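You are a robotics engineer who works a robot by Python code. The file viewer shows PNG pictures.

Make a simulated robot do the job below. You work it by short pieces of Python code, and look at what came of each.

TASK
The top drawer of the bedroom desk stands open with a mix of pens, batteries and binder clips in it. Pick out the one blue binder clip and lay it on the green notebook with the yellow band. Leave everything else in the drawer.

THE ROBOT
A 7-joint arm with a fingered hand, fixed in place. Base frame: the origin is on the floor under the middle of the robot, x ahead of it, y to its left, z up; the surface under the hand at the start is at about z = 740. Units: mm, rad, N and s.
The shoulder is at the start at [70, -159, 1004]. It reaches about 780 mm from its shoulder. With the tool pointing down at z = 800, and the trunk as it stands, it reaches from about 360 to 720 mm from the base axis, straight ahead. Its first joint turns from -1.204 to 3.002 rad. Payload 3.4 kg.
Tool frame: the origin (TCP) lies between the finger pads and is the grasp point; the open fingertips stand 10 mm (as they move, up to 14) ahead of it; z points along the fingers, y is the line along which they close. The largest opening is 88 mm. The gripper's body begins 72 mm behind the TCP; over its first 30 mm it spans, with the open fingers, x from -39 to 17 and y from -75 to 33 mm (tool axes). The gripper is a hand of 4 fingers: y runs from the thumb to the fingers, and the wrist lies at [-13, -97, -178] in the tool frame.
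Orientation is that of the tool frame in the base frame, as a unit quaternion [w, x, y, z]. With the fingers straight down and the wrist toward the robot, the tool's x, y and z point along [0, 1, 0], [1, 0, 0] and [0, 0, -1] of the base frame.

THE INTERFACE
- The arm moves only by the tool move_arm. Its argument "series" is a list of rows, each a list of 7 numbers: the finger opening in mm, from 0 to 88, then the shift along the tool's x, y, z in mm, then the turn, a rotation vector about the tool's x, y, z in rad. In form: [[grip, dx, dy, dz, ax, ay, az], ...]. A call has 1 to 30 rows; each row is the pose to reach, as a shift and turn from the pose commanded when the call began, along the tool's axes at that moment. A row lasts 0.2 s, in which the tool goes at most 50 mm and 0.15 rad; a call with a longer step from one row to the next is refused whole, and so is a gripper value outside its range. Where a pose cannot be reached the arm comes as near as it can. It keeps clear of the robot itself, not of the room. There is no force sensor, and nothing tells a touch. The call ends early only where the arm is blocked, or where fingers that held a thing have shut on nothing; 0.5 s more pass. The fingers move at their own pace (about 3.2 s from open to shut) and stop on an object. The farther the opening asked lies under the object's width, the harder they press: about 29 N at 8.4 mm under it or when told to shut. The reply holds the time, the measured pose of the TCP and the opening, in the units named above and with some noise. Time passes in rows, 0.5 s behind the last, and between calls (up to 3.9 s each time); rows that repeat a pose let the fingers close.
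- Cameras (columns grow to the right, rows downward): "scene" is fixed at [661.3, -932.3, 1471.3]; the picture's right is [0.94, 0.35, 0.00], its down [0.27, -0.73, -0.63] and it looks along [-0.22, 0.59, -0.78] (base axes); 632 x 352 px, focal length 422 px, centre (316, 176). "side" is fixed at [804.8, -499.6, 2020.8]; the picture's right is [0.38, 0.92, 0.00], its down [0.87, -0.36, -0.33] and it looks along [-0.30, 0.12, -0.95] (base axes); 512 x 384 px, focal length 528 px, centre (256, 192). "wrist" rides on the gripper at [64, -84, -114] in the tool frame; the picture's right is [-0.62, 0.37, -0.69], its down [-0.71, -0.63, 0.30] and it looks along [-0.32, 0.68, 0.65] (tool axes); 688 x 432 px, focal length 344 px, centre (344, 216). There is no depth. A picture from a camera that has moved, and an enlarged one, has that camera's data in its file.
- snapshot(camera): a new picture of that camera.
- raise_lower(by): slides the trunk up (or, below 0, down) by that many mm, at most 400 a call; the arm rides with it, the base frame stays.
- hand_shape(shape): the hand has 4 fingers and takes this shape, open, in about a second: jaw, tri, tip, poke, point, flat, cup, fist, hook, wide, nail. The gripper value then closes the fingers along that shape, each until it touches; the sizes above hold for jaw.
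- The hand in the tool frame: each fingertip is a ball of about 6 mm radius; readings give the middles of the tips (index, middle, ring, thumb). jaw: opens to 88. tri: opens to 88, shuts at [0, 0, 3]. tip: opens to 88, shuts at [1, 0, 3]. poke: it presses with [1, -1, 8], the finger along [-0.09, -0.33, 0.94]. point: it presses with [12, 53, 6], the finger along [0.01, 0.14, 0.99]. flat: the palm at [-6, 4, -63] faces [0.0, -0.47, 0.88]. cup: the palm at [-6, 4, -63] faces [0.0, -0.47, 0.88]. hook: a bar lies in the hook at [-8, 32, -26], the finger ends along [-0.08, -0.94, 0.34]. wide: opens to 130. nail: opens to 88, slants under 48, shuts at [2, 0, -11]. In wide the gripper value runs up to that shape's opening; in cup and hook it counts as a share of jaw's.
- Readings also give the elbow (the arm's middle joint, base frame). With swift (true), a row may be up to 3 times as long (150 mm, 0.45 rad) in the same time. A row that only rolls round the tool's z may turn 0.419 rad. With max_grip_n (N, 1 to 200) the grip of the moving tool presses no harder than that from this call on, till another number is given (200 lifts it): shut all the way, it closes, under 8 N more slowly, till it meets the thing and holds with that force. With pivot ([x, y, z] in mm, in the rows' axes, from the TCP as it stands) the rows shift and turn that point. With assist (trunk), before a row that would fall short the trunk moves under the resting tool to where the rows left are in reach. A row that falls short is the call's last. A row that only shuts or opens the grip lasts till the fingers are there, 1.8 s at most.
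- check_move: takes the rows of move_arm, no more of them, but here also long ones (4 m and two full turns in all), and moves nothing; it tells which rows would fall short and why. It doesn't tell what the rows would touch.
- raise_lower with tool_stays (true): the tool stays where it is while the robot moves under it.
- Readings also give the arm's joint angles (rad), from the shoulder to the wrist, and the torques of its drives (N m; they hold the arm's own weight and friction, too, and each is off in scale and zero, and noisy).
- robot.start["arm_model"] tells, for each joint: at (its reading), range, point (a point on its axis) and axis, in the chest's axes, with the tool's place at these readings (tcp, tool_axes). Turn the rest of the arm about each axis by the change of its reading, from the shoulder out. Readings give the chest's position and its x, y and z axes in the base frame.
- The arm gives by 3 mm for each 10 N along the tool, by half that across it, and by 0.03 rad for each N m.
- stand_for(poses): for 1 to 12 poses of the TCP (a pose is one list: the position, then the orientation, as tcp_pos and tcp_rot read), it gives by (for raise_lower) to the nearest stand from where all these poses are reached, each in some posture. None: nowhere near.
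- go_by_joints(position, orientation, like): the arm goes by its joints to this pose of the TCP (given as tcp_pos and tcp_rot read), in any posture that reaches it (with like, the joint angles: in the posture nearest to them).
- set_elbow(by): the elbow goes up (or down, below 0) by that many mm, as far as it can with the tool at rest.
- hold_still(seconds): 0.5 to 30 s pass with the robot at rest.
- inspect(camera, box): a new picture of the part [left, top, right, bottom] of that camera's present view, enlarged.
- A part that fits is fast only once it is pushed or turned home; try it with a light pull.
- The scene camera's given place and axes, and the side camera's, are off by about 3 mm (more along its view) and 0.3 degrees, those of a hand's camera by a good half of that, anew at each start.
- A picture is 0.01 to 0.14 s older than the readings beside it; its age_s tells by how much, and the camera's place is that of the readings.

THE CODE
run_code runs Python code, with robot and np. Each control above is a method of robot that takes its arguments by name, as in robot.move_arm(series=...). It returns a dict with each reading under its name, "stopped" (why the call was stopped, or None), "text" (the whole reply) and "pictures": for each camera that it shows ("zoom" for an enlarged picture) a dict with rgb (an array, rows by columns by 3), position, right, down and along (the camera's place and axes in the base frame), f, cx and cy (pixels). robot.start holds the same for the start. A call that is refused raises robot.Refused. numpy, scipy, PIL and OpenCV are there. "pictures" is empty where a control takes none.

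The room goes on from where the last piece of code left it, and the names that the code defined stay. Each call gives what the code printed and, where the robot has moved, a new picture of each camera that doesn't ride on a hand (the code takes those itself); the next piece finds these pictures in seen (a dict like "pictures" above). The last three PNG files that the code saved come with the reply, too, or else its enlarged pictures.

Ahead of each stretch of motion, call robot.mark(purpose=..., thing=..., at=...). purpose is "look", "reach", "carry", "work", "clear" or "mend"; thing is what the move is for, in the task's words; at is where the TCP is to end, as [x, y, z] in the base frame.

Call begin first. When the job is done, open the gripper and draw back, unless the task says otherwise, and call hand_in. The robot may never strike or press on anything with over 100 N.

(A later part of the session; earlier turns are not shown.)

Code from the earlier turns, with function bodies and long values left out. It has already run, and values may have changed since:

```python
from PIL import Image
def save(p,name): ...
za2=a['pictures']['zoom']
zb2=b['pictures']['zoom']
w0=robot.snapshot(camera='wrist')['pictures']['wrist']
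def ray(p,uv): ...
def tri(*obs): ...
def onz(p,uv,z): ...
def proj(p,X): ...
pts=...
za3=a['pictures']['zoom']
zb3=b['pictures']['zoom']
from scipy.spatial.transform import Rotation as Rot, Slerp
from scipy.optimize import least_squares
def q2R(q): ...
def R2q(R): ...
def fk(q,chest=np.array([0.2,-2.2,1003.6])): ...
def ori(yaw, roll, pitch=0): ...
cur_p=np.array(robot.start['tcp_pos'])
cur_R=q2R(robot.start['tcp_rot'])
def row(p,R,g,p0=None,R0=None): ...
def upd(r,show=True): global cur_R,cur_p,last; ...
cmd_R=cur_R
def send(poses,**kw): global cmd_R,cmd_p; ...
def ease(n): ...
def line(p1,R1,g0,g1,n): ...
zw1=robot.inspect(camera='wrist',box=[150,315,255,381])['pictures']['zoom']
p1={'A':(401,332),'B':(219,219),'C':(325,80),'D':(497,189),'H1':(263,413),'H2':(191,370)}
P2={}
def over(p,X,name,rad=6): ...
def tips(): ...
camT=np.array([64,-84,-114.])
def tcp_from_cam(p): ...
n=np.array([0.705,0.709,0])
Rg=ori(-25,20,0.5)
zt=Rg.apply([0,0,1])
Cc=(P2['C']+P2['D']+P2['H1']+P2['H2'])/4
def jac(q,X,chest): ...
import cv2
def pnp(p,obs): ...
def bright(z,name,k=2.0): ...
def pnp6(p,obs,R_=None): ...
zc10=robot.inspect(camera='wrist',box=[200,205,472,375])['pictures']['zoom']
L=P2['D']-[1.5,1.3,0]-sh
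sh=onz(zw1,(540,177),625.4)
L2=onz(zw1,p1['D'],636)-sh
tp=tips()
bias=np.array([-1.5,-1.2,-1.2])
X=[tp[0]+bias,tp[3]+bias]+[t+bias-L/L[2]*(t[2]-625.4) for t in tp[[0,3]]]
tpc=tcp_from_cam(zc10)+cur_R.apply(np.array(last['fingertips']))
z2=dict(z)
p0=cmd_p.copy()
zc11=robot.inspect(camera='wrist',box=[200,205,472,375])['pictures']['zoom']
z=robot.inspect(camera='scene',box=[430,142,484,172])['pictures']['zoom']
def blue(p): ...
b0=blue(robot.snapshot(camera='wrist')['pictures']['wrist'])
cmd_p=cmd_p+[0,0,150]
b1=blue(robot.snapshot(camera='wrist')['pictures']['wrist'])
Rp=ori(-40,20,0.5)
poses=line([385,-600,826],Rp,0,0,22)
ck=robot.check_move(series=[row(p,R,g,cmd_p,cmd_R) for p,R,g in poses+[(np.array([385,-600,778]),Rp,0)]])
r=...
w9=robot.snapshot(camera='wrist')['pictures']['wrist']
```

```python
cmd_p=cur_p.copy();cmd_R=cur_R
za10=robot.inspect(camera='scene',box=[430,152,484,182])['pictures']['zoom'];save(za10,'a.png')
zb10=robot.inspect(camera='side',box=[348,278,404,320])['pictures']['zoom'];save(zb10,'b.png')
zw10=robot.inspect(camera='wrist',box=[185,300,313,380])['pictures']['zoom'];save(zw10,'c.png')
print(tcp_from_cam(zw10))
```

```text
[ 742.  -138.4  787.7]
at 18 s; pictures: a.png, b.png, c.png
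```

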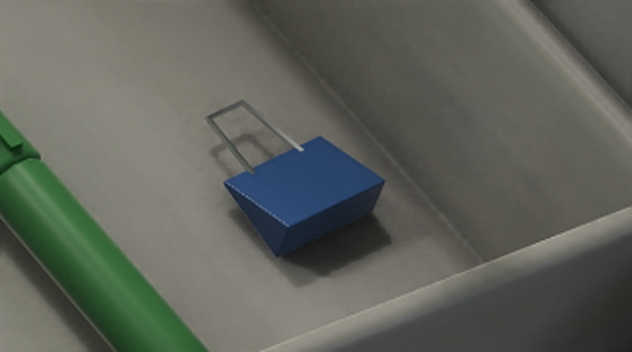

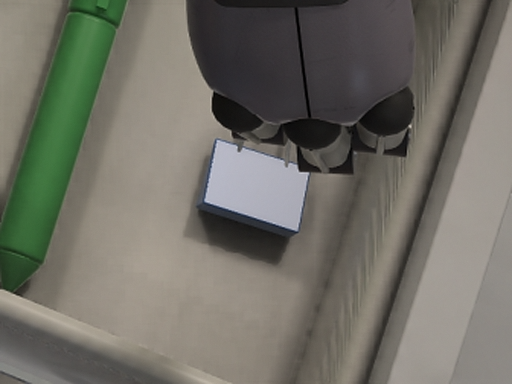

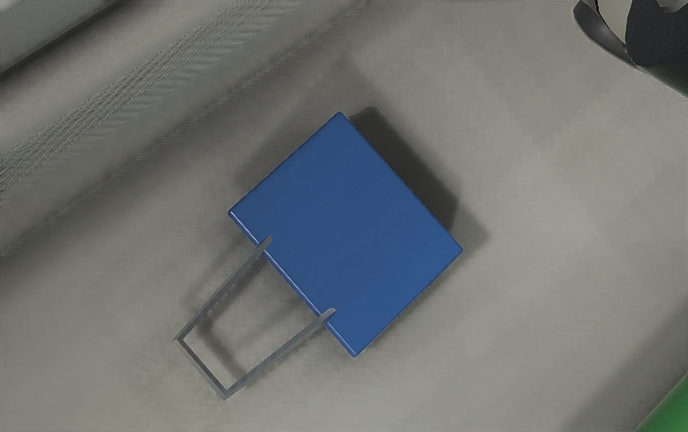

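```python
q={'A':[(223,183),(216,139),(356,357)],'B':[(320,137),None,(228,212)],'C':[(385,181),(298,234),(340,112)],'D':[(288,227),(203,203),(464,249)],'E':[(278,256),(198,208),None],'H1':[(207,117),None,(226,398)],'H2':[(244,101),None,(177,338)]}
P3={}
# fixed cameras, shifted by their offset found against the hand camera
za10c=dict(za10);za10c['position']=za10['position']+2.5*za10['right']-0.9*za10['down']
zb10c=dict(zb10);zb10c['position']=zb10['position']+0.85*zb10['right']+1.5*zb10['down']
for k,vv in q.items():
    x,r_=tri(*[(p,o) for p,o in zip((za10c,zb10c,zw10),vv) if o]);P3[k]=x;print(k,x,r_,'to wall',round(461.3-x@n,1))
for uv in ((370,0),(200,122),(0,250)):
    x=onz(zw10,uv,625);print(x,x@n)
for uv in ((485,262),(270,30)):
    x=onz(za10c,uv,625);print(x,x@n)
u3=(P3['C']+P3['D']-P3['A']-P3['B']);v3=(P3['B']+P3['C']-P3['A']-P3['D'])
print(u3/2,v3/2,np.degrees(np.arctan2(u3[1],u3[0])),np.degrees(np.arctan2(v3[1],v3[0])))
Cb=(P3['A']+P3['B']+P3['C']+P3['D'])/4;print(Cb)
print('pen n',np.array([751.8,-218.7,0])@n+2,np.array([664.9,-137.9,0])@n+2)
for yaw in (49,44,40):
 for roll in (-25,-30,-35,-40,-45):
  for pitch in (0,5,10):
    R=ori(yaw,roll,pitch);w=np.array([Cb[0],Cb[1],636])+R.apply([-13,-97,-178])
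    print(yaw,roll,pitch,w,round(np.linalg.norm(w-[70,-159,865])),'cam',np.array([Cb[0],Cb[1],636])+R.apply(camT))
```

```text
A [ 738.2 -145.   632.1] [0.4 0.5 0.3] to wall 43.7
B [ 756.1 -124.2  632.1] [0.1 0.1] to wall 16.3
C [ 771.1 -136.7  637.1] [0.2 0.5 0.3] to wall 14.6
D [ 753.2 -157.7  637.4] [0.3 0.4 0.3] to wall 42.1
E [ 753.5 -156.3  625.6] [0.1 0.1] to wall 40.9
H1 [ 731.3 -128.1  633.1] [0. 0.] to wall 36.6
H2 [ 738.4 -120.3  633. ] [0.1 0.1] to wall 26.0
[ 794.  -141.5  625. ] 459.48680674853154
[ 770.8 -118.8  625. ] 459.2071340699816
[749.6 -95.6 625. ] 460.71279219285236
[ 796.6 -141.4  625. ] 461.3721184137396
[741.1 -88.7 625. ] 459.5665614529607
[ 15.  -12.6   5.2] [17.9 20.9 -0.1] -40.102857648646776 49.38680681662985
[ 754.6 -140.9  634.7]
pen n 376.9606999999999 372.98339999999996
49 -25 0 [ 643.1 -172.5  802.8] 577 cam [ 619.4 -134.6  712.3]
49 -25 5 [ 633.8 -183.2  793.7] 569 cam [ 615.2 -139.4  704.7]
49 -25 10 [ 625.1 -193.2  783.4] 562 cam [ 611.5 -143.7  696.5]
49 -30 0 [ 632.3 -163.1  796.7] 566 cam [ 614.7 -130.5  702.7]
49 -30 5 [ 623.4 -173.4  787.6] 559 cam [ 611.1 -134.7  695.2]
49 -30 10 [ 615.  -183.   777.4] 553 cam [ 607.9 -138.3  687.1]
49 -35 0 [ 622.  -154.1  789.3] 557 cam [ 610.6 -127.   692.7]
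49 -35 5 [ 613.5 -163.9  780.2] 550 cam [ 607.6 -130.5  685.1]
49 -35 10 [ 605.5 -173.1  770.1] 544 cam [ 605.  -133.5  677.2]
49 -40 0 [ 612.2 -145.6  780.7] 549 cam [ 607.2 -124.1  682.2]
49 -40 5 [ 604.1 -154.8  771.7] 542 cam [ 604.8 -126.9  674.7]
49 -40 10 [ 596.6 -163.4  761.7] 537 cam [ 602.8 -129.1  666.9]
49 -45 0 [ 602.9 -137.6  771.1] 542 cam [ 604.5 -121.7  671.4]
49 -45 5 [ 595.5 -146.2  762.1] 536 cam [ 602.7 -123.8  663.9]
49 -45 10 [ 588.5 -154.1  752.2] 531 cam [ 601.3 -125.4  656.2]
44 -25 0 [ 640.8 -162.6  802.8] 574 cam [ 620.5 -122.9  712.3]
44 -25 5 [ 630.6 -172.5  793.7] 565 cam [ 615.9 -127.3  704.7]
44 -25 10 [ 621.  -181.7  783.4] 557 cam [ 611.8 -131.2  696.5]
44 -30 0 [ 630.9 -152.4  796.7] 565 cam [ 616.1 -118.4  702.7]
44 -30 5 [ 621.1 -161.8  787.6] 556 cam [ 612.2 -122.2  695.2]
44 -30 10 [ 611.9 -170.7  777.4] 549 cam [ 608.7 -125.5  687.1]
44 -35 0 [ 621.3 -142.5  789.3] 557 cam [ 612.4 -114.5  692.7]
44 -35 5 [ 612.  -151.5  780.2] 549 cam [ 609.1 -117.7  685.1]
44 -35 10 [ 603.3 -160.   770.1] 542 cam [ 606.2 -120.5  677.2]
44 -40 0 [ 612.3 -133.1  780.7] 549 cam [ 609.3 -111.3  682.2]
44 -40 5 [ 603.5 -141.6  771.7] 542 cam [ 606.6 -113.8  674.7]
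44 -40 10 [ 595.3 -149.6  761.7] 535 cam [ 604.4 -116.   666.9]
44 -45 0 [ 603.8 -124.4  771.1] 543 cam [ 606.8 -108.7  671.4]
44 -45 5 [ 595.6 -132.3  762.1] 536 cam [ 604.8 -110.6  663.9]
44 -45 10 [ 588.  -139.6  752.2] 531 cam [ 603.3 -112.1  656.2]
40 -25 0 [ 639.6 -154.6  802.8] 573 cam [ 622.  -113.6  712.3]
40 -25 5 [ 628.7 -163.8  793.7] 563 cam [ 617.2 -117.6  704.7]
40 -25 10 [ 618.5 -172.3  783.4] 555 cam [ 612.9 -121.2  696.5]
40 -30 0 [ 630.4 -143.7  796.7] 565 cam [ 618.  -108.8  702.7]
40 -30 5 [ 619.9 -152.5  787.6] 555 cam [ 613.8 -112.3  695.2]
40 -30 10 [ 610.1 -160.7  777.4] 547 cam [ 610.1 -115.4  687.1]
40 -35 0 [ 621.6 -133.2  789.3] 557 cam [ 614.6 -104.6  692.7]
40 -35 5 [ 611.6 -141.5  780.2] 548 cam [ 611.  -107.6  685.1]
40 -35 10 [ 602.3 -149.4  770.1] 541 cam [ 608.  -110.1  677.2]
40 -40 0 [ 613.2 -123.2  780.7] 551 cam [ 611.7 -101.2  682.2]
40 -40 5 [ 603.8 -131.1  771.7] 543 cam [ 608.8 -103.6  674.7]
40 -40 10 [ 595.1 -138.4  761.7] 536 cam [ 606.5 -105.5  666.9]
40 -45 0 [ 605.3 -113.9  771.1] 545 cam [609.4 -98.5 671.4]
40 -45 5 [ 596.6 -121.2  762.1] 538 cam [ 607.3 -100.2  663.9]
40 -45 10 [ 588.5 -128.   752.2] 532 cam [ 605.7 -101.6  656.2]
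at 18 s; pictures: none, as the robot has not moved
```

```python
Rg=ori(-40.3,17,1.3);zt=Rg.apply([0,0,1])
u3n=np.array([np.cos(np.radians(-40.3)),np.sin(np.radians(-40.3)),0])
Cg=(P3['A']+P3['B'])/2+7*u3n+0.7*n;Cg[2]=633
G=Cg-Rg.apply([0,-0.4,2.5]);print(G,np.linalg.norm(G+Rg.apply([-13,-97,-178])-[70,-159,868]))
H=G-25*zt+[0,0,135]
poses=line(H,Rg,40,60,7)
ck=robot.check_move(series=[row(p,R,g,cmd_p,cmd_R) for p,R,g in poses+[(G+[0,0,133],Rg,60)]]);print(ck['text'])
if 'every row is in reach' in ck['text']:
    robot.mark(purpose='mend',thing='blue binder clip',at=[float(x) for x in G])
    r=send(poses)
    r=robot.raise_lower(by=-135);upd(r);cmd_p=cmd_p+[0,0,-135]
    zc12=robot.inspect(camera='wrist',box=[200,205,472,375])['pictures']['zoom']
    tp=tcp_from_cam(zc12)+cur_R.apply(np.array(last['fingertips']))
    z2=dict(zc12);z2['rgb']=np.clip(np.asarray(zc12['rgb'])*1.7,0,255);over(z2,list(tp[[0,3]])+list(tp[[0,3]]+25*zt),'c.png')
    print(tcp_from_cam(zc12),cmd_p)
    for k in P3: print(k,proj(zc12,P3[k]))
```

```text
[ 752.8 -139.4  635.4] 569.4812472038836
every row is in reach
fingertips at the last pose, as now bent (base frame): [[761.0, -144.0, 767.0], [738.0, -151.0, 806.0], [726.0, -161.0, 809.0], [746.0, -133.0, 768.0]]
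time_s: 20.0
tcp_pos: [747.7, -145.2, 796.5]
tcp_rot: [-0.053, 0.896, 0.419, 0.14]
gripper_width: 60.5
shape: tip
fingertips: [[-0.9, 36.7, 4.0], [-6.9, -3.1, -38.6], [-20.6, -5.4, -46.8], [-0.1, -36.4, 2.1]]
joint angles: [1.705, 0.215, 0.915, 0.656, -1.573, -0.799, 1.426]
joint torques: [14.16, -0.5, 3.34, -2.39, -0.13, 0.07, 0.14]
elbow: [349.3, -194.9, 1019.7]
joints allow a turn about the tool's z of: [0.175, -0.698]
trunk travel left (down, up): [-622.0, 218.0]
chest position: [0.6, 0.3, 999.7]
chest axes: [[1.0, 0.0, -0.0012], [0.0, 1.0, 0.0009], [0.0012, -0.0009, 1.0]]
time_s: 22.1
tcp_pos: [746.6, -145.1, 661.7]
tcp_rot: [-0.053, 0.896, 0.419, 0.14]
gripper_width: 60.9
shape: tip
fingertips: [[-0.9, 36.7, 4.0], [-6.9, -3.1, -38.6], [-20.6, -5.4, -46.8], [-0.1, -36.4, 2.1]]
joint angles: [1.698, 0.22, 0.941, 0.654, -1.597, -0.81, 1.422]
joint torques: [15.03, 0.49, 3.7, -1.77, -0.23, 0.09, 0.16]
elbow: [350.2, -199.3, 885.2]
trunk travel left (down, up): [-487.0, 353.0]
chest position: [1.4, -0.5, 865.4]
chest axes: [[1.0, 0.0, -0.0012], [0.0, 1.0, 0.001], [0.0012, -0.001, 1.0]]
[ 746.8 -145.2  664.2] [ 747.6 -144.6  659.3]
A [251.3 288.7]
B [136.6 208.1]
C [195.2 126.1]
D [304. 203.]
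E [274.1 222.2]
H1 [176.1 334.4]
H2 [128.7 300.8]
at 22 s; pictures: scene, side, c.png
```

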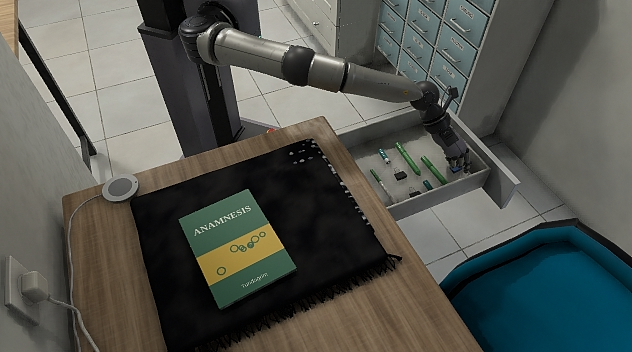

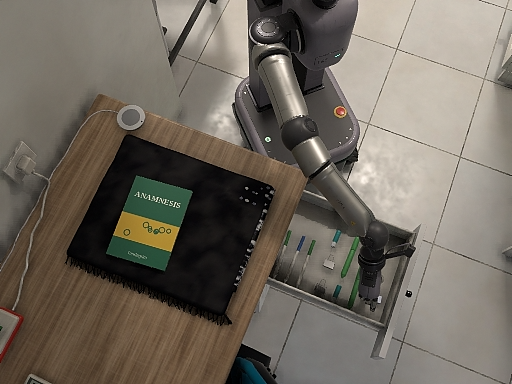

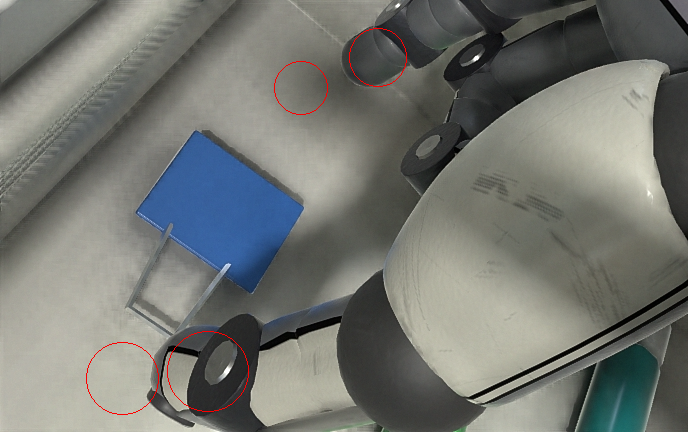

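```python
def fit(p,obs):
    ks=list(obs);O=np.array([P2[k] for k in ks]);c=Cc
    def T(x,o): return c+x[:3]+Rot.from_rotvec([0,0,x[3]]).apply(o-c)
    def f(x): return np.concatenate([proj(p,T(x,o))-obs[k] for k,o in zip(ks,O)])
    s=least_squares(f,np.r_[tcp_from_cam(p)-Cc,0])
    out={k:cur_R.inv().apply(T(s.x,P2[k])-p['position'])+camT for k in P2}
    m=(out['A']+out['B'])/2;b=(out['C']+out['D'])/2;h=(out['H1']+out['H2'])/2
    print('shift',s.x[:3],'yaw',round(np.degrees(s.x[3])-25,1),'err',round(np.abs(s.fun).max(),1),'mouth',m,'back top',b,'handle',h)
    return m
m=fit(zc12,{'A':(250,295),'B':(135,212),'C':(195,130),'D':(305,207),'H2':(126,306)})
```

```text
shift [ 1.9 -9.1  0.7] yaw -41.2 err 1.7 mouth [-1.9 -7.9 33.5] back top [-0.8 11.8 28.7] handle [ -1.5 -24.2  32.6]
at 22 s; pictures: none, as the robot has not moved
```

```python
poses=line(cmd_p+Rg.apply([-1.3,-0.7,27.5]),Rg,60,60,5)
r=send(poses)
zc13=robot.inspect(camera='wrist',box=[200,205,472,375])['pictures']['zoom'];bright(zc13,'c.png')
z=robot.inspect(camera='scene',box=[436,152,481,177])['pictures']['zoom'];bright(z,'a.png')
print(tcp_from_cam(zc13),cmd_p)
```

```text
time_s: 23.7
tcp_pos: [751.5, -140.8, 637.4]
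tcp_rot: [-0.054, 0.896, 0.419, 0.14]
gripper_width: 60.8
shape: tip
fingertips: [[-0.9, 36.7, 4.0], [-6.9, -3.1, -38.6], [-20.6, -5.4, -46.8], [-0.1, -36.4, 2.1]]
joint angles: [1.614, 0.157, 0.944, 0.524, -1.569, -0.777, 1.377]
joint torques: [11.86, -0.66, 2.62, -1.32, 0.06, -0.09, 0.03]
elbow: [350.5, -179.5, 861.3]
joints allow a turn about the tool's z of: [0.0, -0.698]
trunk travel left (down, up): [-487.0, 353.0]
chest position: [0.7, 0.7, 866.0]
chest axes: [[1.0, -0.0001, -0.0003], [0.0001, 1.0, 0.0008], [0.0003, -0.0008, 1.0]]
[ 751.2 -138.3  638.6] [ 752.  -139.4  632.6]
at 24 s; pictures: scene, side, c.png, a.png
```

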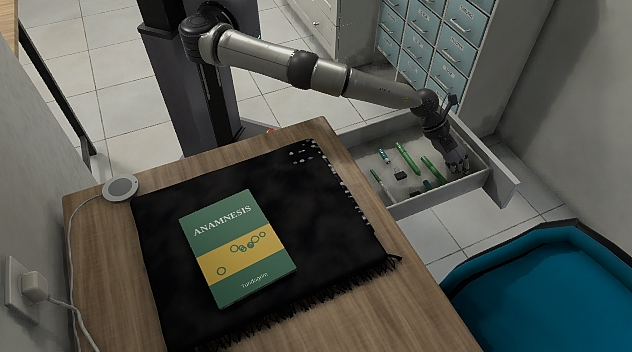

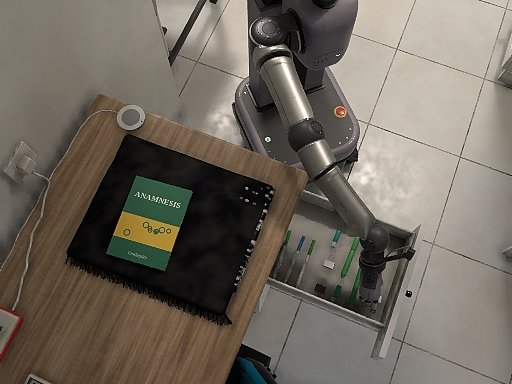

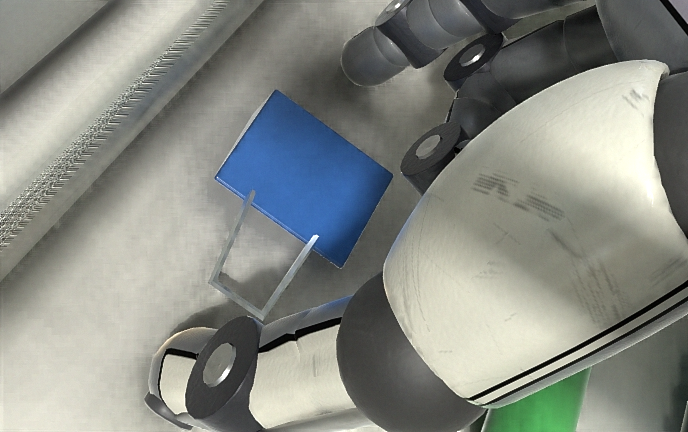

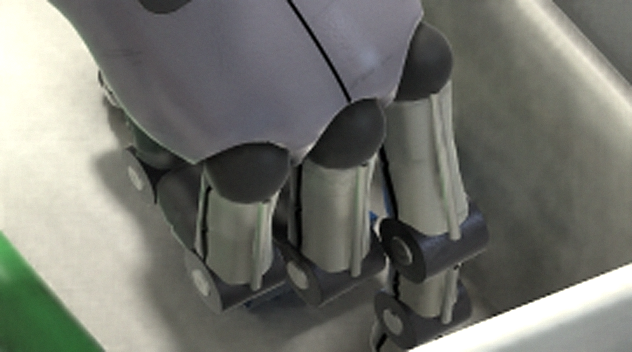

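```python
m=fit(zc13,{'A':(342,268),'B':(215,180),'C':(276,89),'D':(393,174),'H2':(210,281),'H1':(262,321)})
def crop(z,b,k=4,g=2.0):
    a=np.clip(np.asarray(z['rgb'])[b[1]:b[3],b[0]:b[2]]*g,0,255).astype(np.uint8)
    return cv2.resize(a,None,fx=k,fy=k,interpolation=cv2.INTER_CUBIC)
def anag(z1,z2,b,k=4):
    a=crop(z1,b,k).mean(2);c=crop(z2,b,k).mean(2);return np.dstack([a,c,c]).astype(np.uint8)
Image.fromarray(np.hstack([anag(zc12,zc13,(320,0,470,130)),anag(zc12,zc13,(130,300,280,430))])).save('a.png')
Image.fromarray(anag(zc10,zc11,(160,30,420,390),3)).save('b.png')
```

```text
shift [ 2.3 -7.7  0.7] yaw -40.5 err 2.2 mouth [-0.9 -6.8  7. ] back top [ 0.4 13.   2.3] handle [ -0.7 -23.1   6.2]
at 24 s; pictures: a.png, b.png
```

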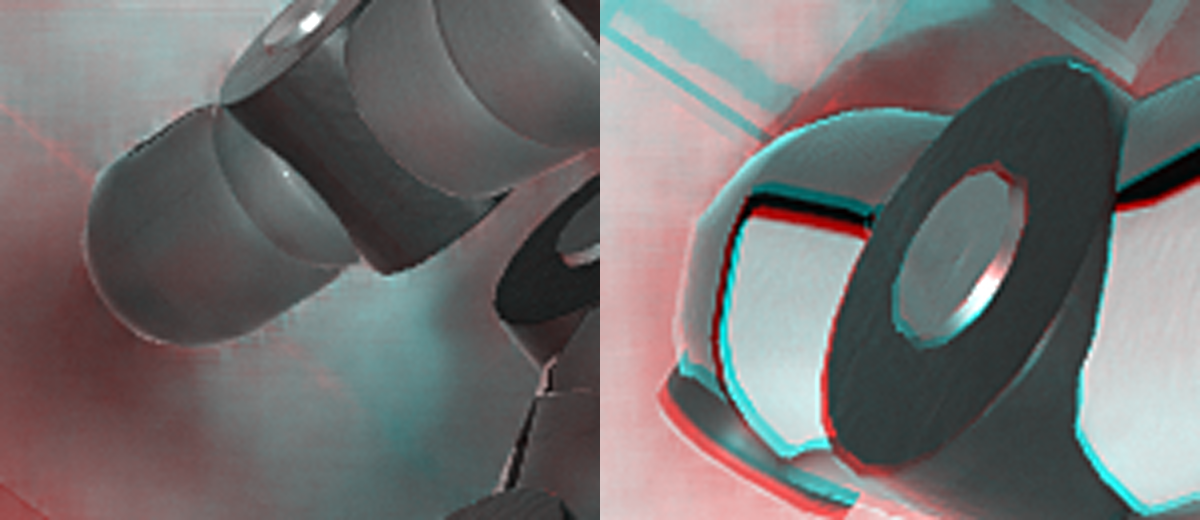

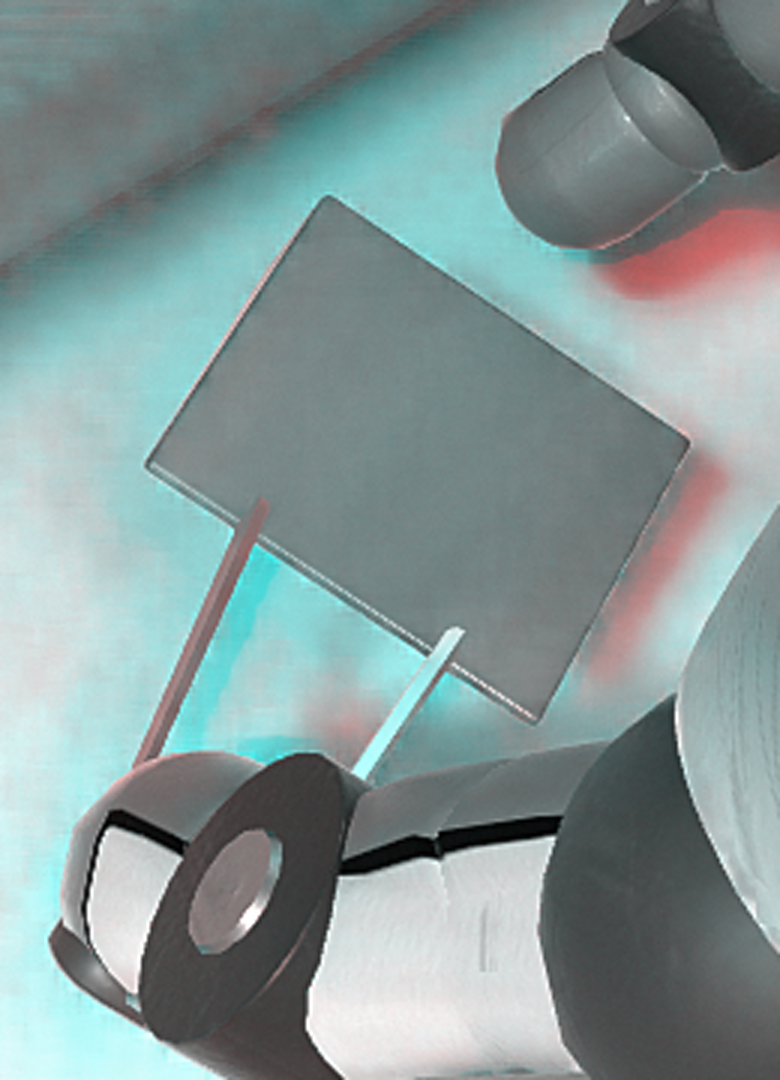

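```python
r=send([(cmd_p,Rg,0)],max_grip_n=7)
zc14=robot.inspect(camera='wrist',box=[200,205,472,375])['pictures']['zoom'];bright(zc14,'c.png')
z=robot.inspect(camera='scene',box=[436,152,481,177])['pictures']['zoom'];bright(z,'a.png')
Image.fromarray(anag(zc11,zc14,(160,30,420,390),3)).save('b.png')
```

```text
time_s: 25.7
tcp_pos: [751.3, -140.3, 637.2]
tcp_rot: [-0.054, 0.896, 0.419, 0.139]
gripper_width: 41.9
shape: tip
fingertips: [[0.3, 21.2, 3.0], [-6.8, -2.6, -44.5], [-20.9, -6.3, -50.9], [0.7, -34.4, 2.1]]
joint angles: [1.614, 0.157, 0.946, 0.522, -1.569, -0.777, 1.375]
joint torques: [12.3, -0.21, 2.54, -0.94, -0.09, -0.03, 0.09]
elbow: [351.6, -179.3, 857.2]
joints allow a turn about the tool's z of: [0.0, -0.698]
trunk travel left (down, up): [-487.0, 353.0]
chest position: [0.7, 0.7, 866.0]
chest axes: [[1.0, 0.0, -0.0002], [0.0, 1.0, 0.0008], [0.0002, -0.0008, 1.0]]
at 26 s; pictures: scene, side, c.png, a.png, b.png
```

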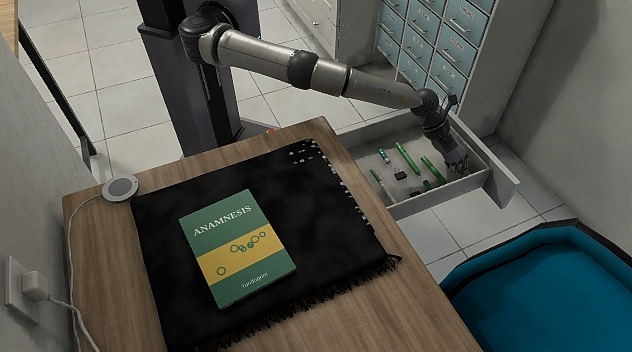

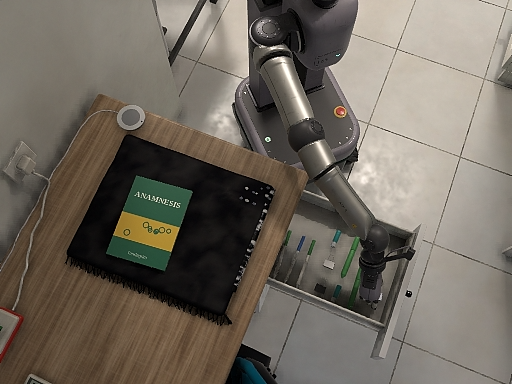

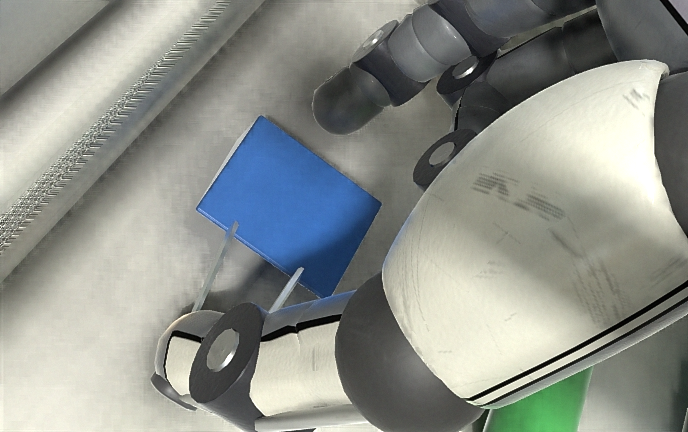

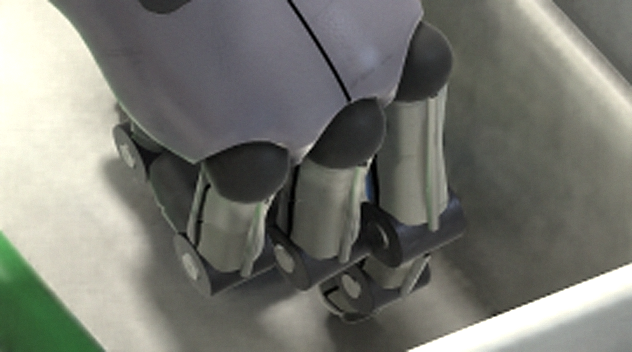

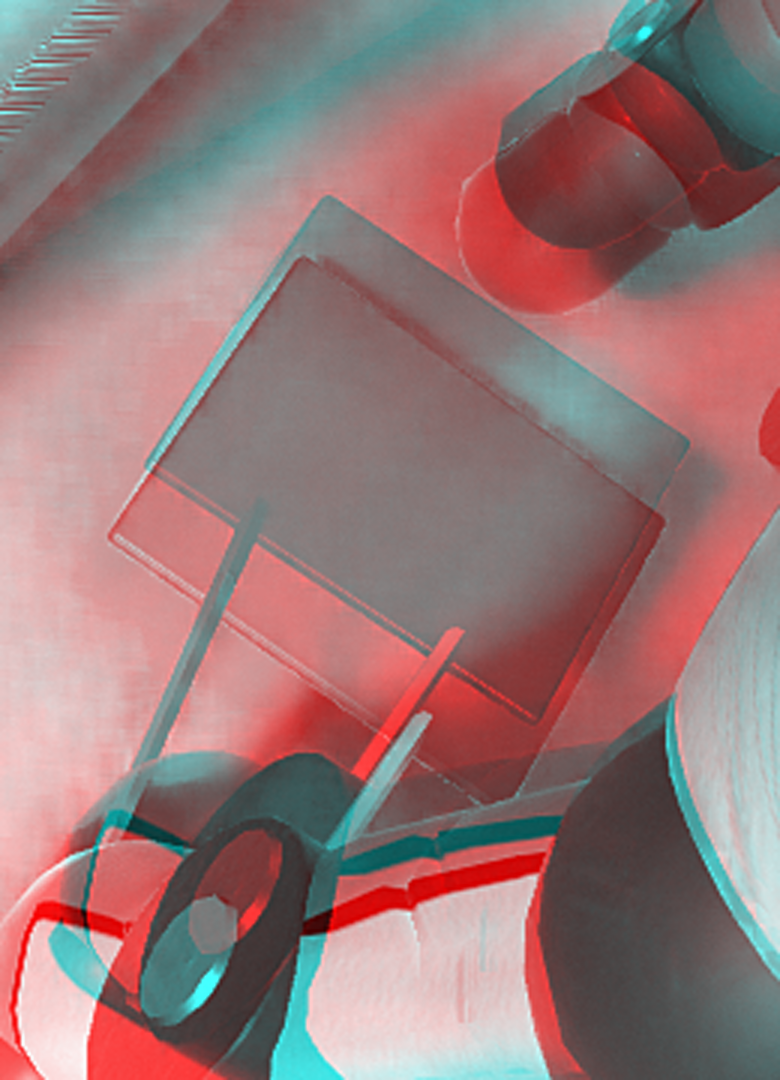

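```python
robot.mark(purpose='carry',thing='blue binder clip',at=[385,-600,783])
p0=cmd_p.copy()
r=send([(p0-zt*d,Rg,0) for d in (1.5,4,9,16,24)])
zc15=robot.inspect(camera='wrist',box=[200,205,472,375])['pictures']['zoom'];bright(zc15,'c.png')
z=robot.inspect(camera='scene',box=[430,142,484,172])['pictures']['zoom'];bright(z,'a.png')
Image.fromarray(np.hstack([anag(zc14,zc15,(140,30,420,410),2),anag(zc11,zc15,(140,30,420,410),2)])).save('b.png')
```

```text
time_s: 27.2
tcp_pos: [746.4, -145.4, 658.4]
tcp_rot: [-0.053, 0.896, 0.418, 0.139]
gripper_width: 42.4
shape: tip
fingertips: [[0.3, 21.2, 3.0], [-6.4, -2.0, -49.3], [-21.3, -4.7, -54.9], [0.8, -33.8, 3.0]]
joint angles: [1.702, 0.222, 0.913, 0.67, -1.587, -0.794, 1.442]
joint torques: [15.22, 0.21, 3.71, -2.4, -0.05, 0.1, 0.12]
elbow: [346.7, -197.3, 887.4]
joints allow a turn about the tool's z of: [0.175, -0.698]
trunk travel left (down, up): [-487.0, 353.0]
chest position: [0.6, 0.3, 865.2]
chest axes: [[1.0, 0.0, -0.0011], [0.0, 1.0, 0.001], [0.0011, -0.001, 1.0]]
at 27 s; pictures: scene, side, c.png, a.png, b.png
```

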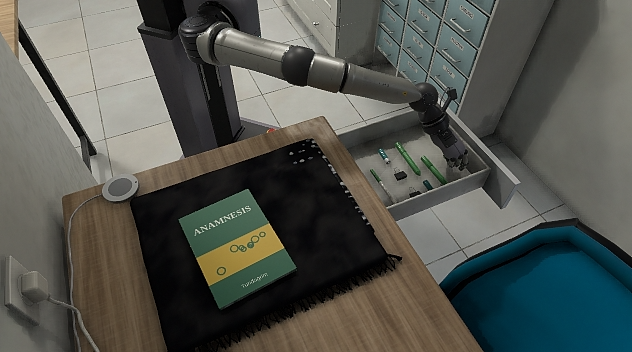

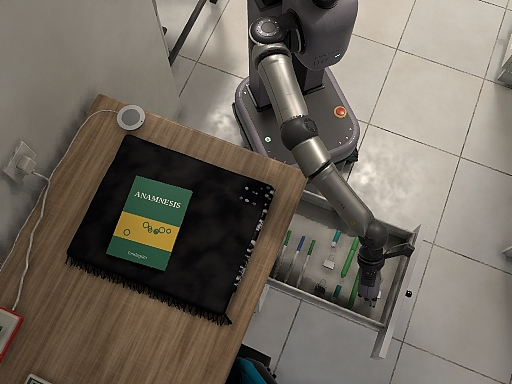

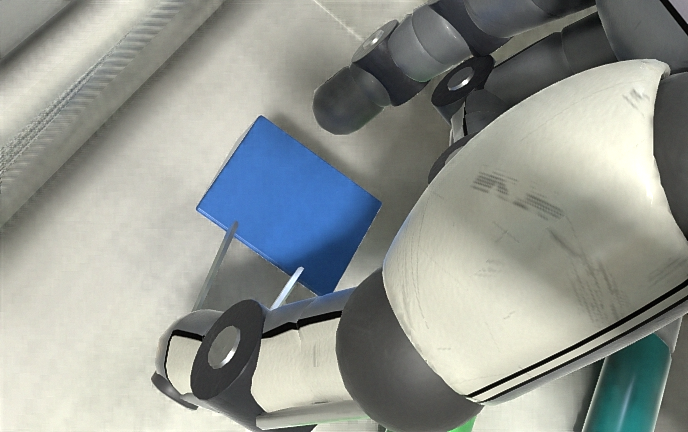

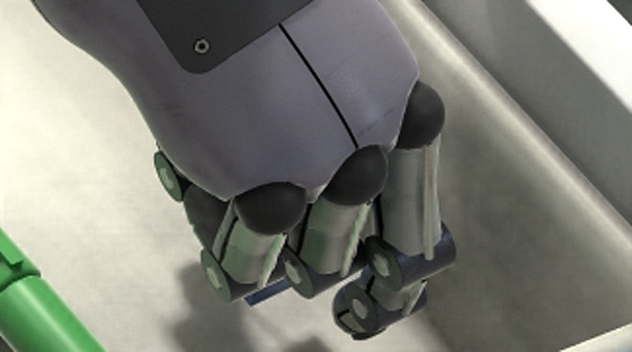

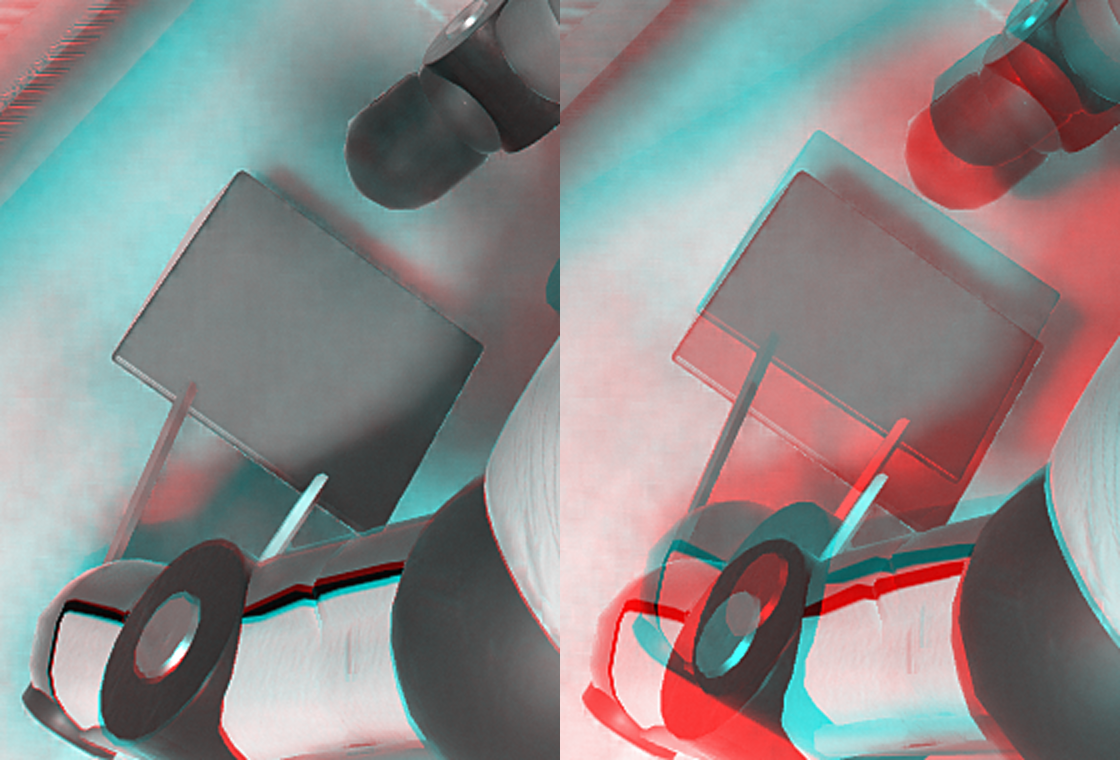

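```python
poses=line([722,-172,775],Rg,0,0,11)
ck=robot.check_move(series=[row(p,R,g,cmd_p,cmd_R) for p,R,g in poses+[(np.array([385,-600,822]),Rg,0),(np.array([385,-600,775]),Rg,0)]]);print(ck['text'])
r=send(poses)
zc16=robot.inspect(camera='wrist',box=[200,205,472,375])['pictures']['zoom'];bright(zc16,'c.png',1.5)
Image.fromarray(anag(zc15,zc16,(140,30,420,410),2)).save('b.png')
```

```text
every row is in reach
fingertips at the last pose, as now bent (base frame): [[401.0, -613.0, 773.0], [368.0, -615.0, 820.0], [356.0, -625.0, 821.0], [359.0, -577.0, 772.0]]
time_s: 29.9
tcp_pos: [721.4, -173.6, 776.9]
tcp_rot: [-0.054, 0.896, 0.418, 0.14]
gripper_width: 41.0
shape: tip
fingertips: [[-0.5, 22.3, 2.5], [-6.4, -2.0, -49.3], [-20.8, -2.8, -56.3], [0.2, -34.1, 2.1]]
joint angles: [1.981, 0.387, 0.949, 0.915, -1.548, -0.96, 1.379]
joint torques: [14.36, -0.36, 4.31, -1.71, -0.12, 0.09, 0.11]
elbow: [321.4, -242.7, 957.5]
joints allow a turn about the tool's z of: [0.349, -1.396]
trunk travel left (down, up): [-487.0, 353.0]
chest position: [0.1, -0.4, 864.4]
chest axes: [[1.0, 0.0, -0.0011], [0.0, 1.0, 0.0011], [0.0011, -0.0011, 1.0]]
at 30 s; pictures: scene, side, c.png, b.png
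```

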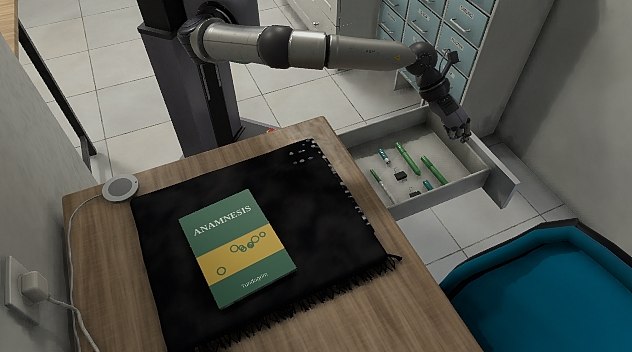

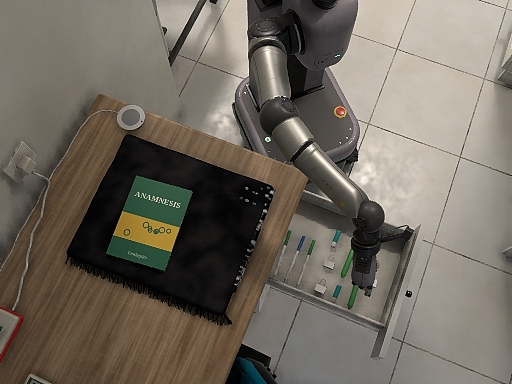

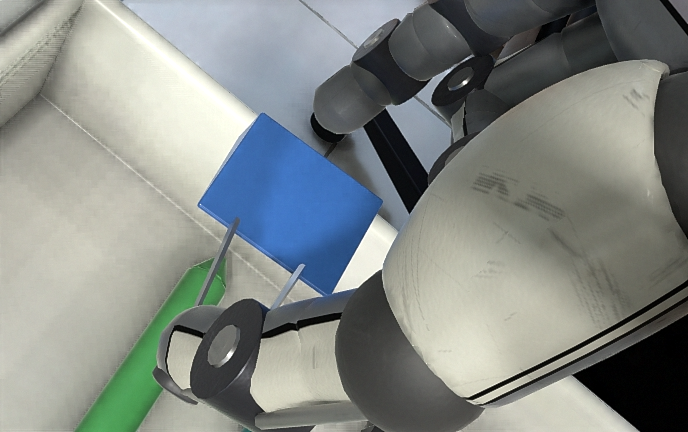

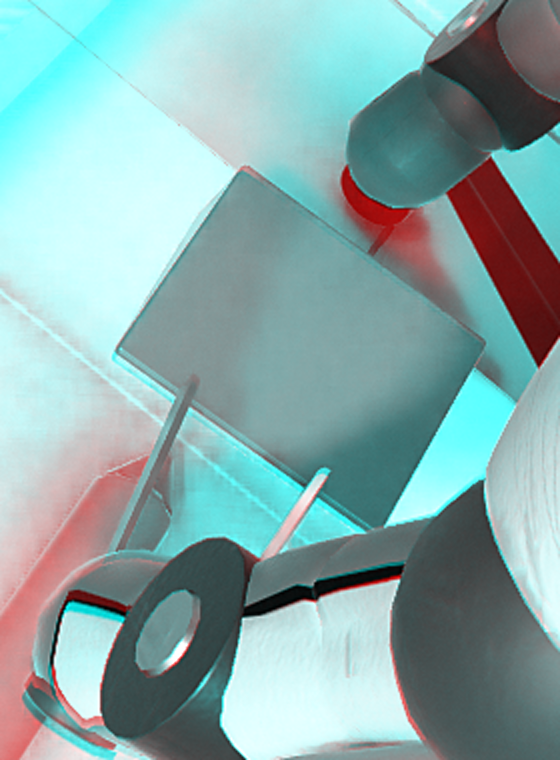

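```python
poses=line([388,-603,812],Rg,0,0,19)
r=send(poses)
zc17=robot.inspect(camera='wrist',box=[200,205,472,375])['pictures']['zoom']
Image.fromarray(anag(zc16,zc17,(140,30,420,410),2)).save('b.png')
w10=robot.snapshot(camera='wrist')['pictures']['wrist'];save(w10,'c.png')
```

```text
time_s: 34.6
tcp_pos: [386.1, -603.6, 811.7]
tcp_rot: [-0.054, 0.896, 0.418, 0.14]
gripper_width: 41.0
shape: tip
fingertips: [[-0.5, 22.3, 2.5], [-6.4, -2.0, -49.3], [-20.8, -2.8, -56.3], [0.2, -34.1, 2.1]]
joint angles: [2.613, 1.787, 1.19, 1.337, -1.834, -1.422, 0.304]
joint torques: [2.33, -11.08, 5.13, 2.81, 0.19, 0.37, 0.16]
elbow: [59.8, -437.2, 829.4]
joints allow a turn about the tool's z of: [1.92, -1.047]
trunk travel left (down, up): [-487.0, 353.0]
chest position: [-0.6, -3.6, 864.2]
chest axes: [[1.0, 0.0, 0.0001], [0.0, 1.0, 0.0022], [-0.0001, -0.0022, 1.0]]
at 35 s; pictures: scene, side, b.png, c.png
```

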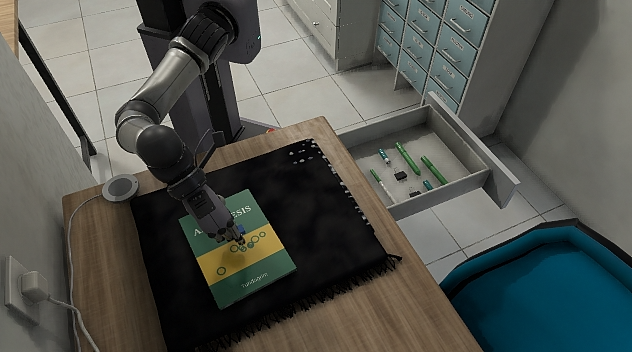

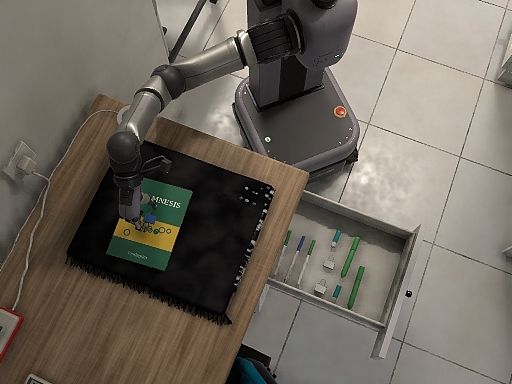

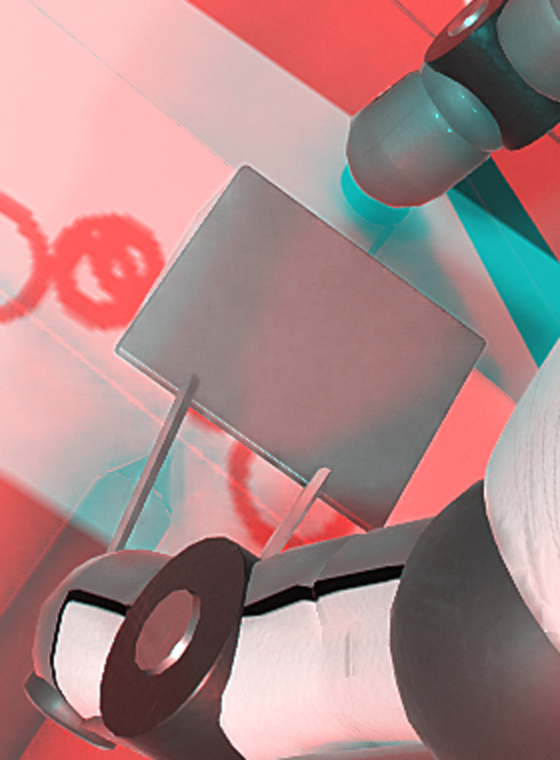

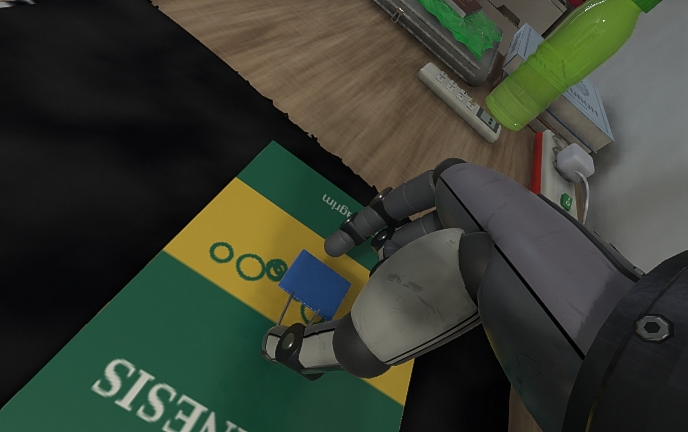

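```python
for w_,a_,b_ in [((275,140),(391,231),(304,355)),((235,177),(361,183),(323,293)),((164,250),(325,125),(351,215)),((222,252),(310,151),(315,228)),((250,266),(293,162),(294,224))]:
    print(tri((w10,w_),(za3,a_),(zb3,b_)),tri((w10,w_),(za3,a_))[0],tri((w10,w_),(zb3,b_))[0])
print(tcp_from_cam(w10))
print('start wrist view', [ (proj(w0,tri((w10,w_),(za3,a_),(zb3,b_))[0])) for w_,a_,b_ in [((275,140),(391,231),(304,355)),((235,177),(361,183),(323,293)),((164,250),(325,125),(351,215))]])
print(tri((w10,(275,140)),(w0,(349,374))),tri((w10,(235,177)),(w0,(324,388))),tri((w10,(164,250)),(w0,(283,411))))
z=robot.inspect(camera='scene',box=[200,205,290,255])['pictures']['zoom'];za18=z;bright(z,'a.png',1.6)
z=robot.inspect(camera='scene',box=[60,80,260,210])['pictures']['zoom'];bright(z,'b.png',1.3)
```

```text
(array([ 506.4, -613.4,  770.1]), array([1.1, 1.7, 2.3])) [ 505.7 -614.5  771.1] [ 507.2 -612.9  770.3]
(array([ 468.3, -583.2,  771.1]), array([1. , 1.8, 0.9])) [ 467.9 -583.6  771.7] [ 469.1 -582.6  771.5]
(array([ 419. , -544. ,  772.1]), array([0.9, 2. , 1.9])) [ 418.5 -545.1  773.6] [ 420.  -543.5  772.1]
(array([ 418.1, -571.6,  772. ]), array([0.8, 1.9, 1.1])) [ 417.5 -571.8  772.9] [ 419.1 -571.3  771.5]
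(array([ 409.5, -585.5,  772. ]), array([1.3, 2. , 0.7])) [ 409.2 -585.7  772.5] [ 410.4 -584.9  772.5]
[ 386.5 -603.8  811.3]
start wrist view [array([350.4, 373.9]), array([325.1, 389.3]), array([284.9, 413.3])]
(array([ 506.6, -613.7,  769.1]), array([1.5, 1.5])) (array([ 469.8, -582.9,  769.5]), array([0.7, 0.7])) (array([ 422.1, -544.8,  766.2]), array([0.8, 0.8]))
at 35 s; pictures: a.png, b.png
```

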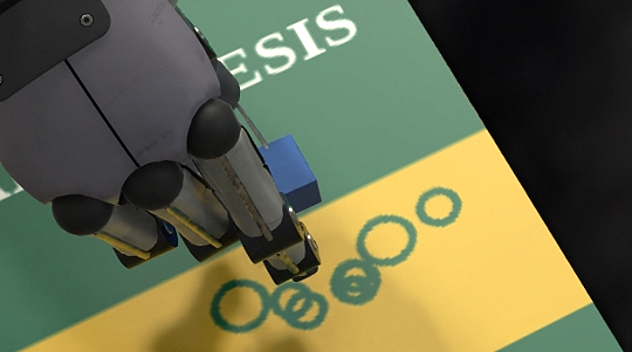

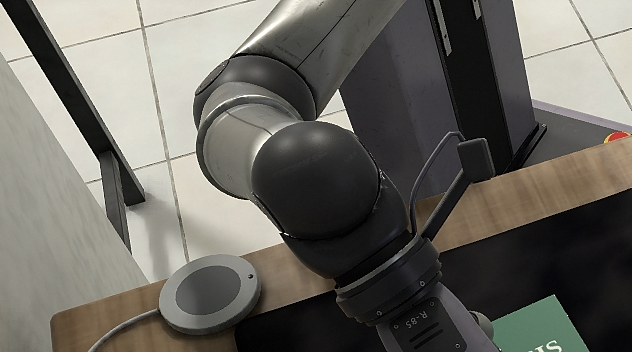

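```python
poses=line(cmd_p+[0,0,-28],Rg,0,0,6)
r=send(poses)
zc18=robot.inspect(camera='wrist',box=[200,205,472,375])['pictures']['zoom']
Image.fromarray(anag(zc17,zc18,(140,30,420,410),2)).save('b.png')
w11=robot.snapshot(camera='wrist')['pictures']['wrist'];save(w11,'c.png')
z=robot.inspect(camera='scene',box=[215,222,269,252])['pictures']['zoom'];bright(z,'a.png',1.6)
```

```text
time_s: 36.2
tcp_pos: [384.7, -602.9, 784.5]
tcp_rot: [-0.054, 0.896, 0.418, 0.14]
gripper_width: 41.0
shape: tip
fingertips: [[-0.5, 22.3, 2.5], [-6.4, -2.0, -49.3], [-20.8, -2.8, -56.3], [0.2, -34.1, 2.1]]
joint angles: [2.59, 1.841, 1.161, 1.377, -1.84, -1.368, 0.305]
joint torques: [2.41, -10.83, 5.55, 3.04, 0.21, 0.39, 0.12]
elbow: [54.8, -431.6, 817.3]
joints allow a turn about the tool's z of: [1.92, -1.047]
trunk travel left (down, up): [-487.0, 353.0]
chest position: [-0.6, -3.6, 864.2]
chest axes: [[1.0, 0.0, 0.0002], [0.0, 1.0, 0.0022], [-0.0002, -0.0022, 1.0]]
at 36 s; pictures: scene, side, b.png, c.png, a.png
```

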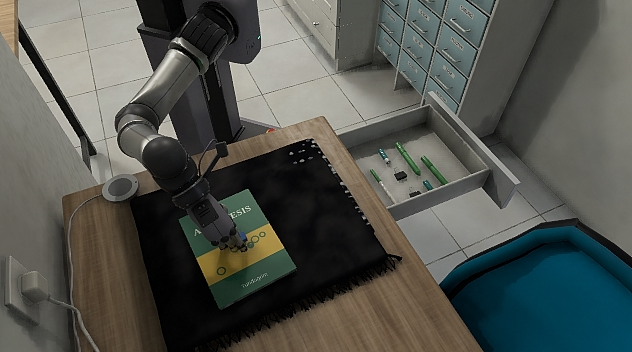

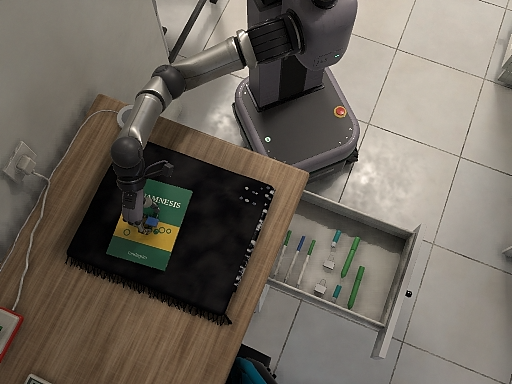

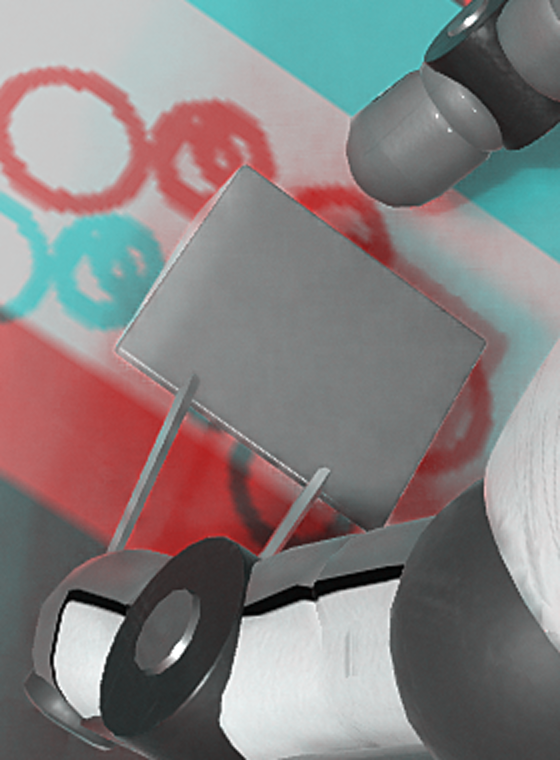

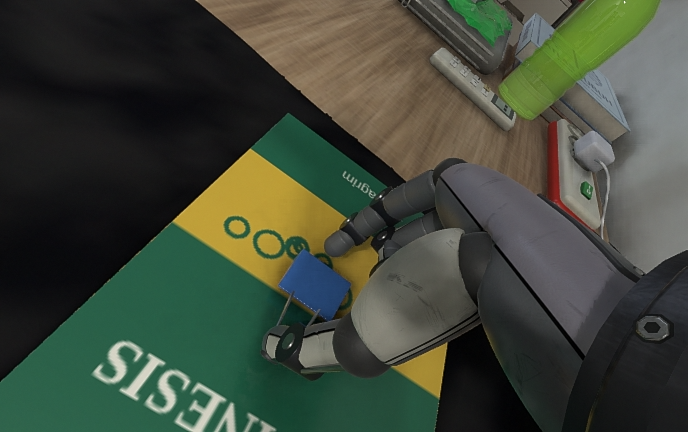

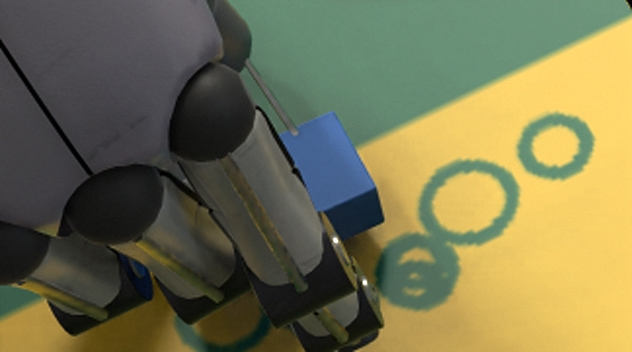

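```python
c_=tri((z,(375,188)),(zc18,(263,112.5)));b_=tri((z,(334,111)),(zc18,(198.5,205)));g_=tri((z,(469,201)),(zc18,(175,100)))
print(c_,b_,g_,'gap',c_[0][2]-11.2-g_[0][2],b_[0][2]-6-g_[0][2])
```

```text
(array([ 399.2, -595.8,  786.1]), array([1.8, 1.8])) (array([ 384.6, -583. ,  781.2]), array([1.7, 1.7])) (array([ 409. , -585.7,  771.9]), array([1.7, 1.7])) gap 2.9406011452127814 3.2938171959140163
at 36 s; pictures: none, as the robot has not moved
```

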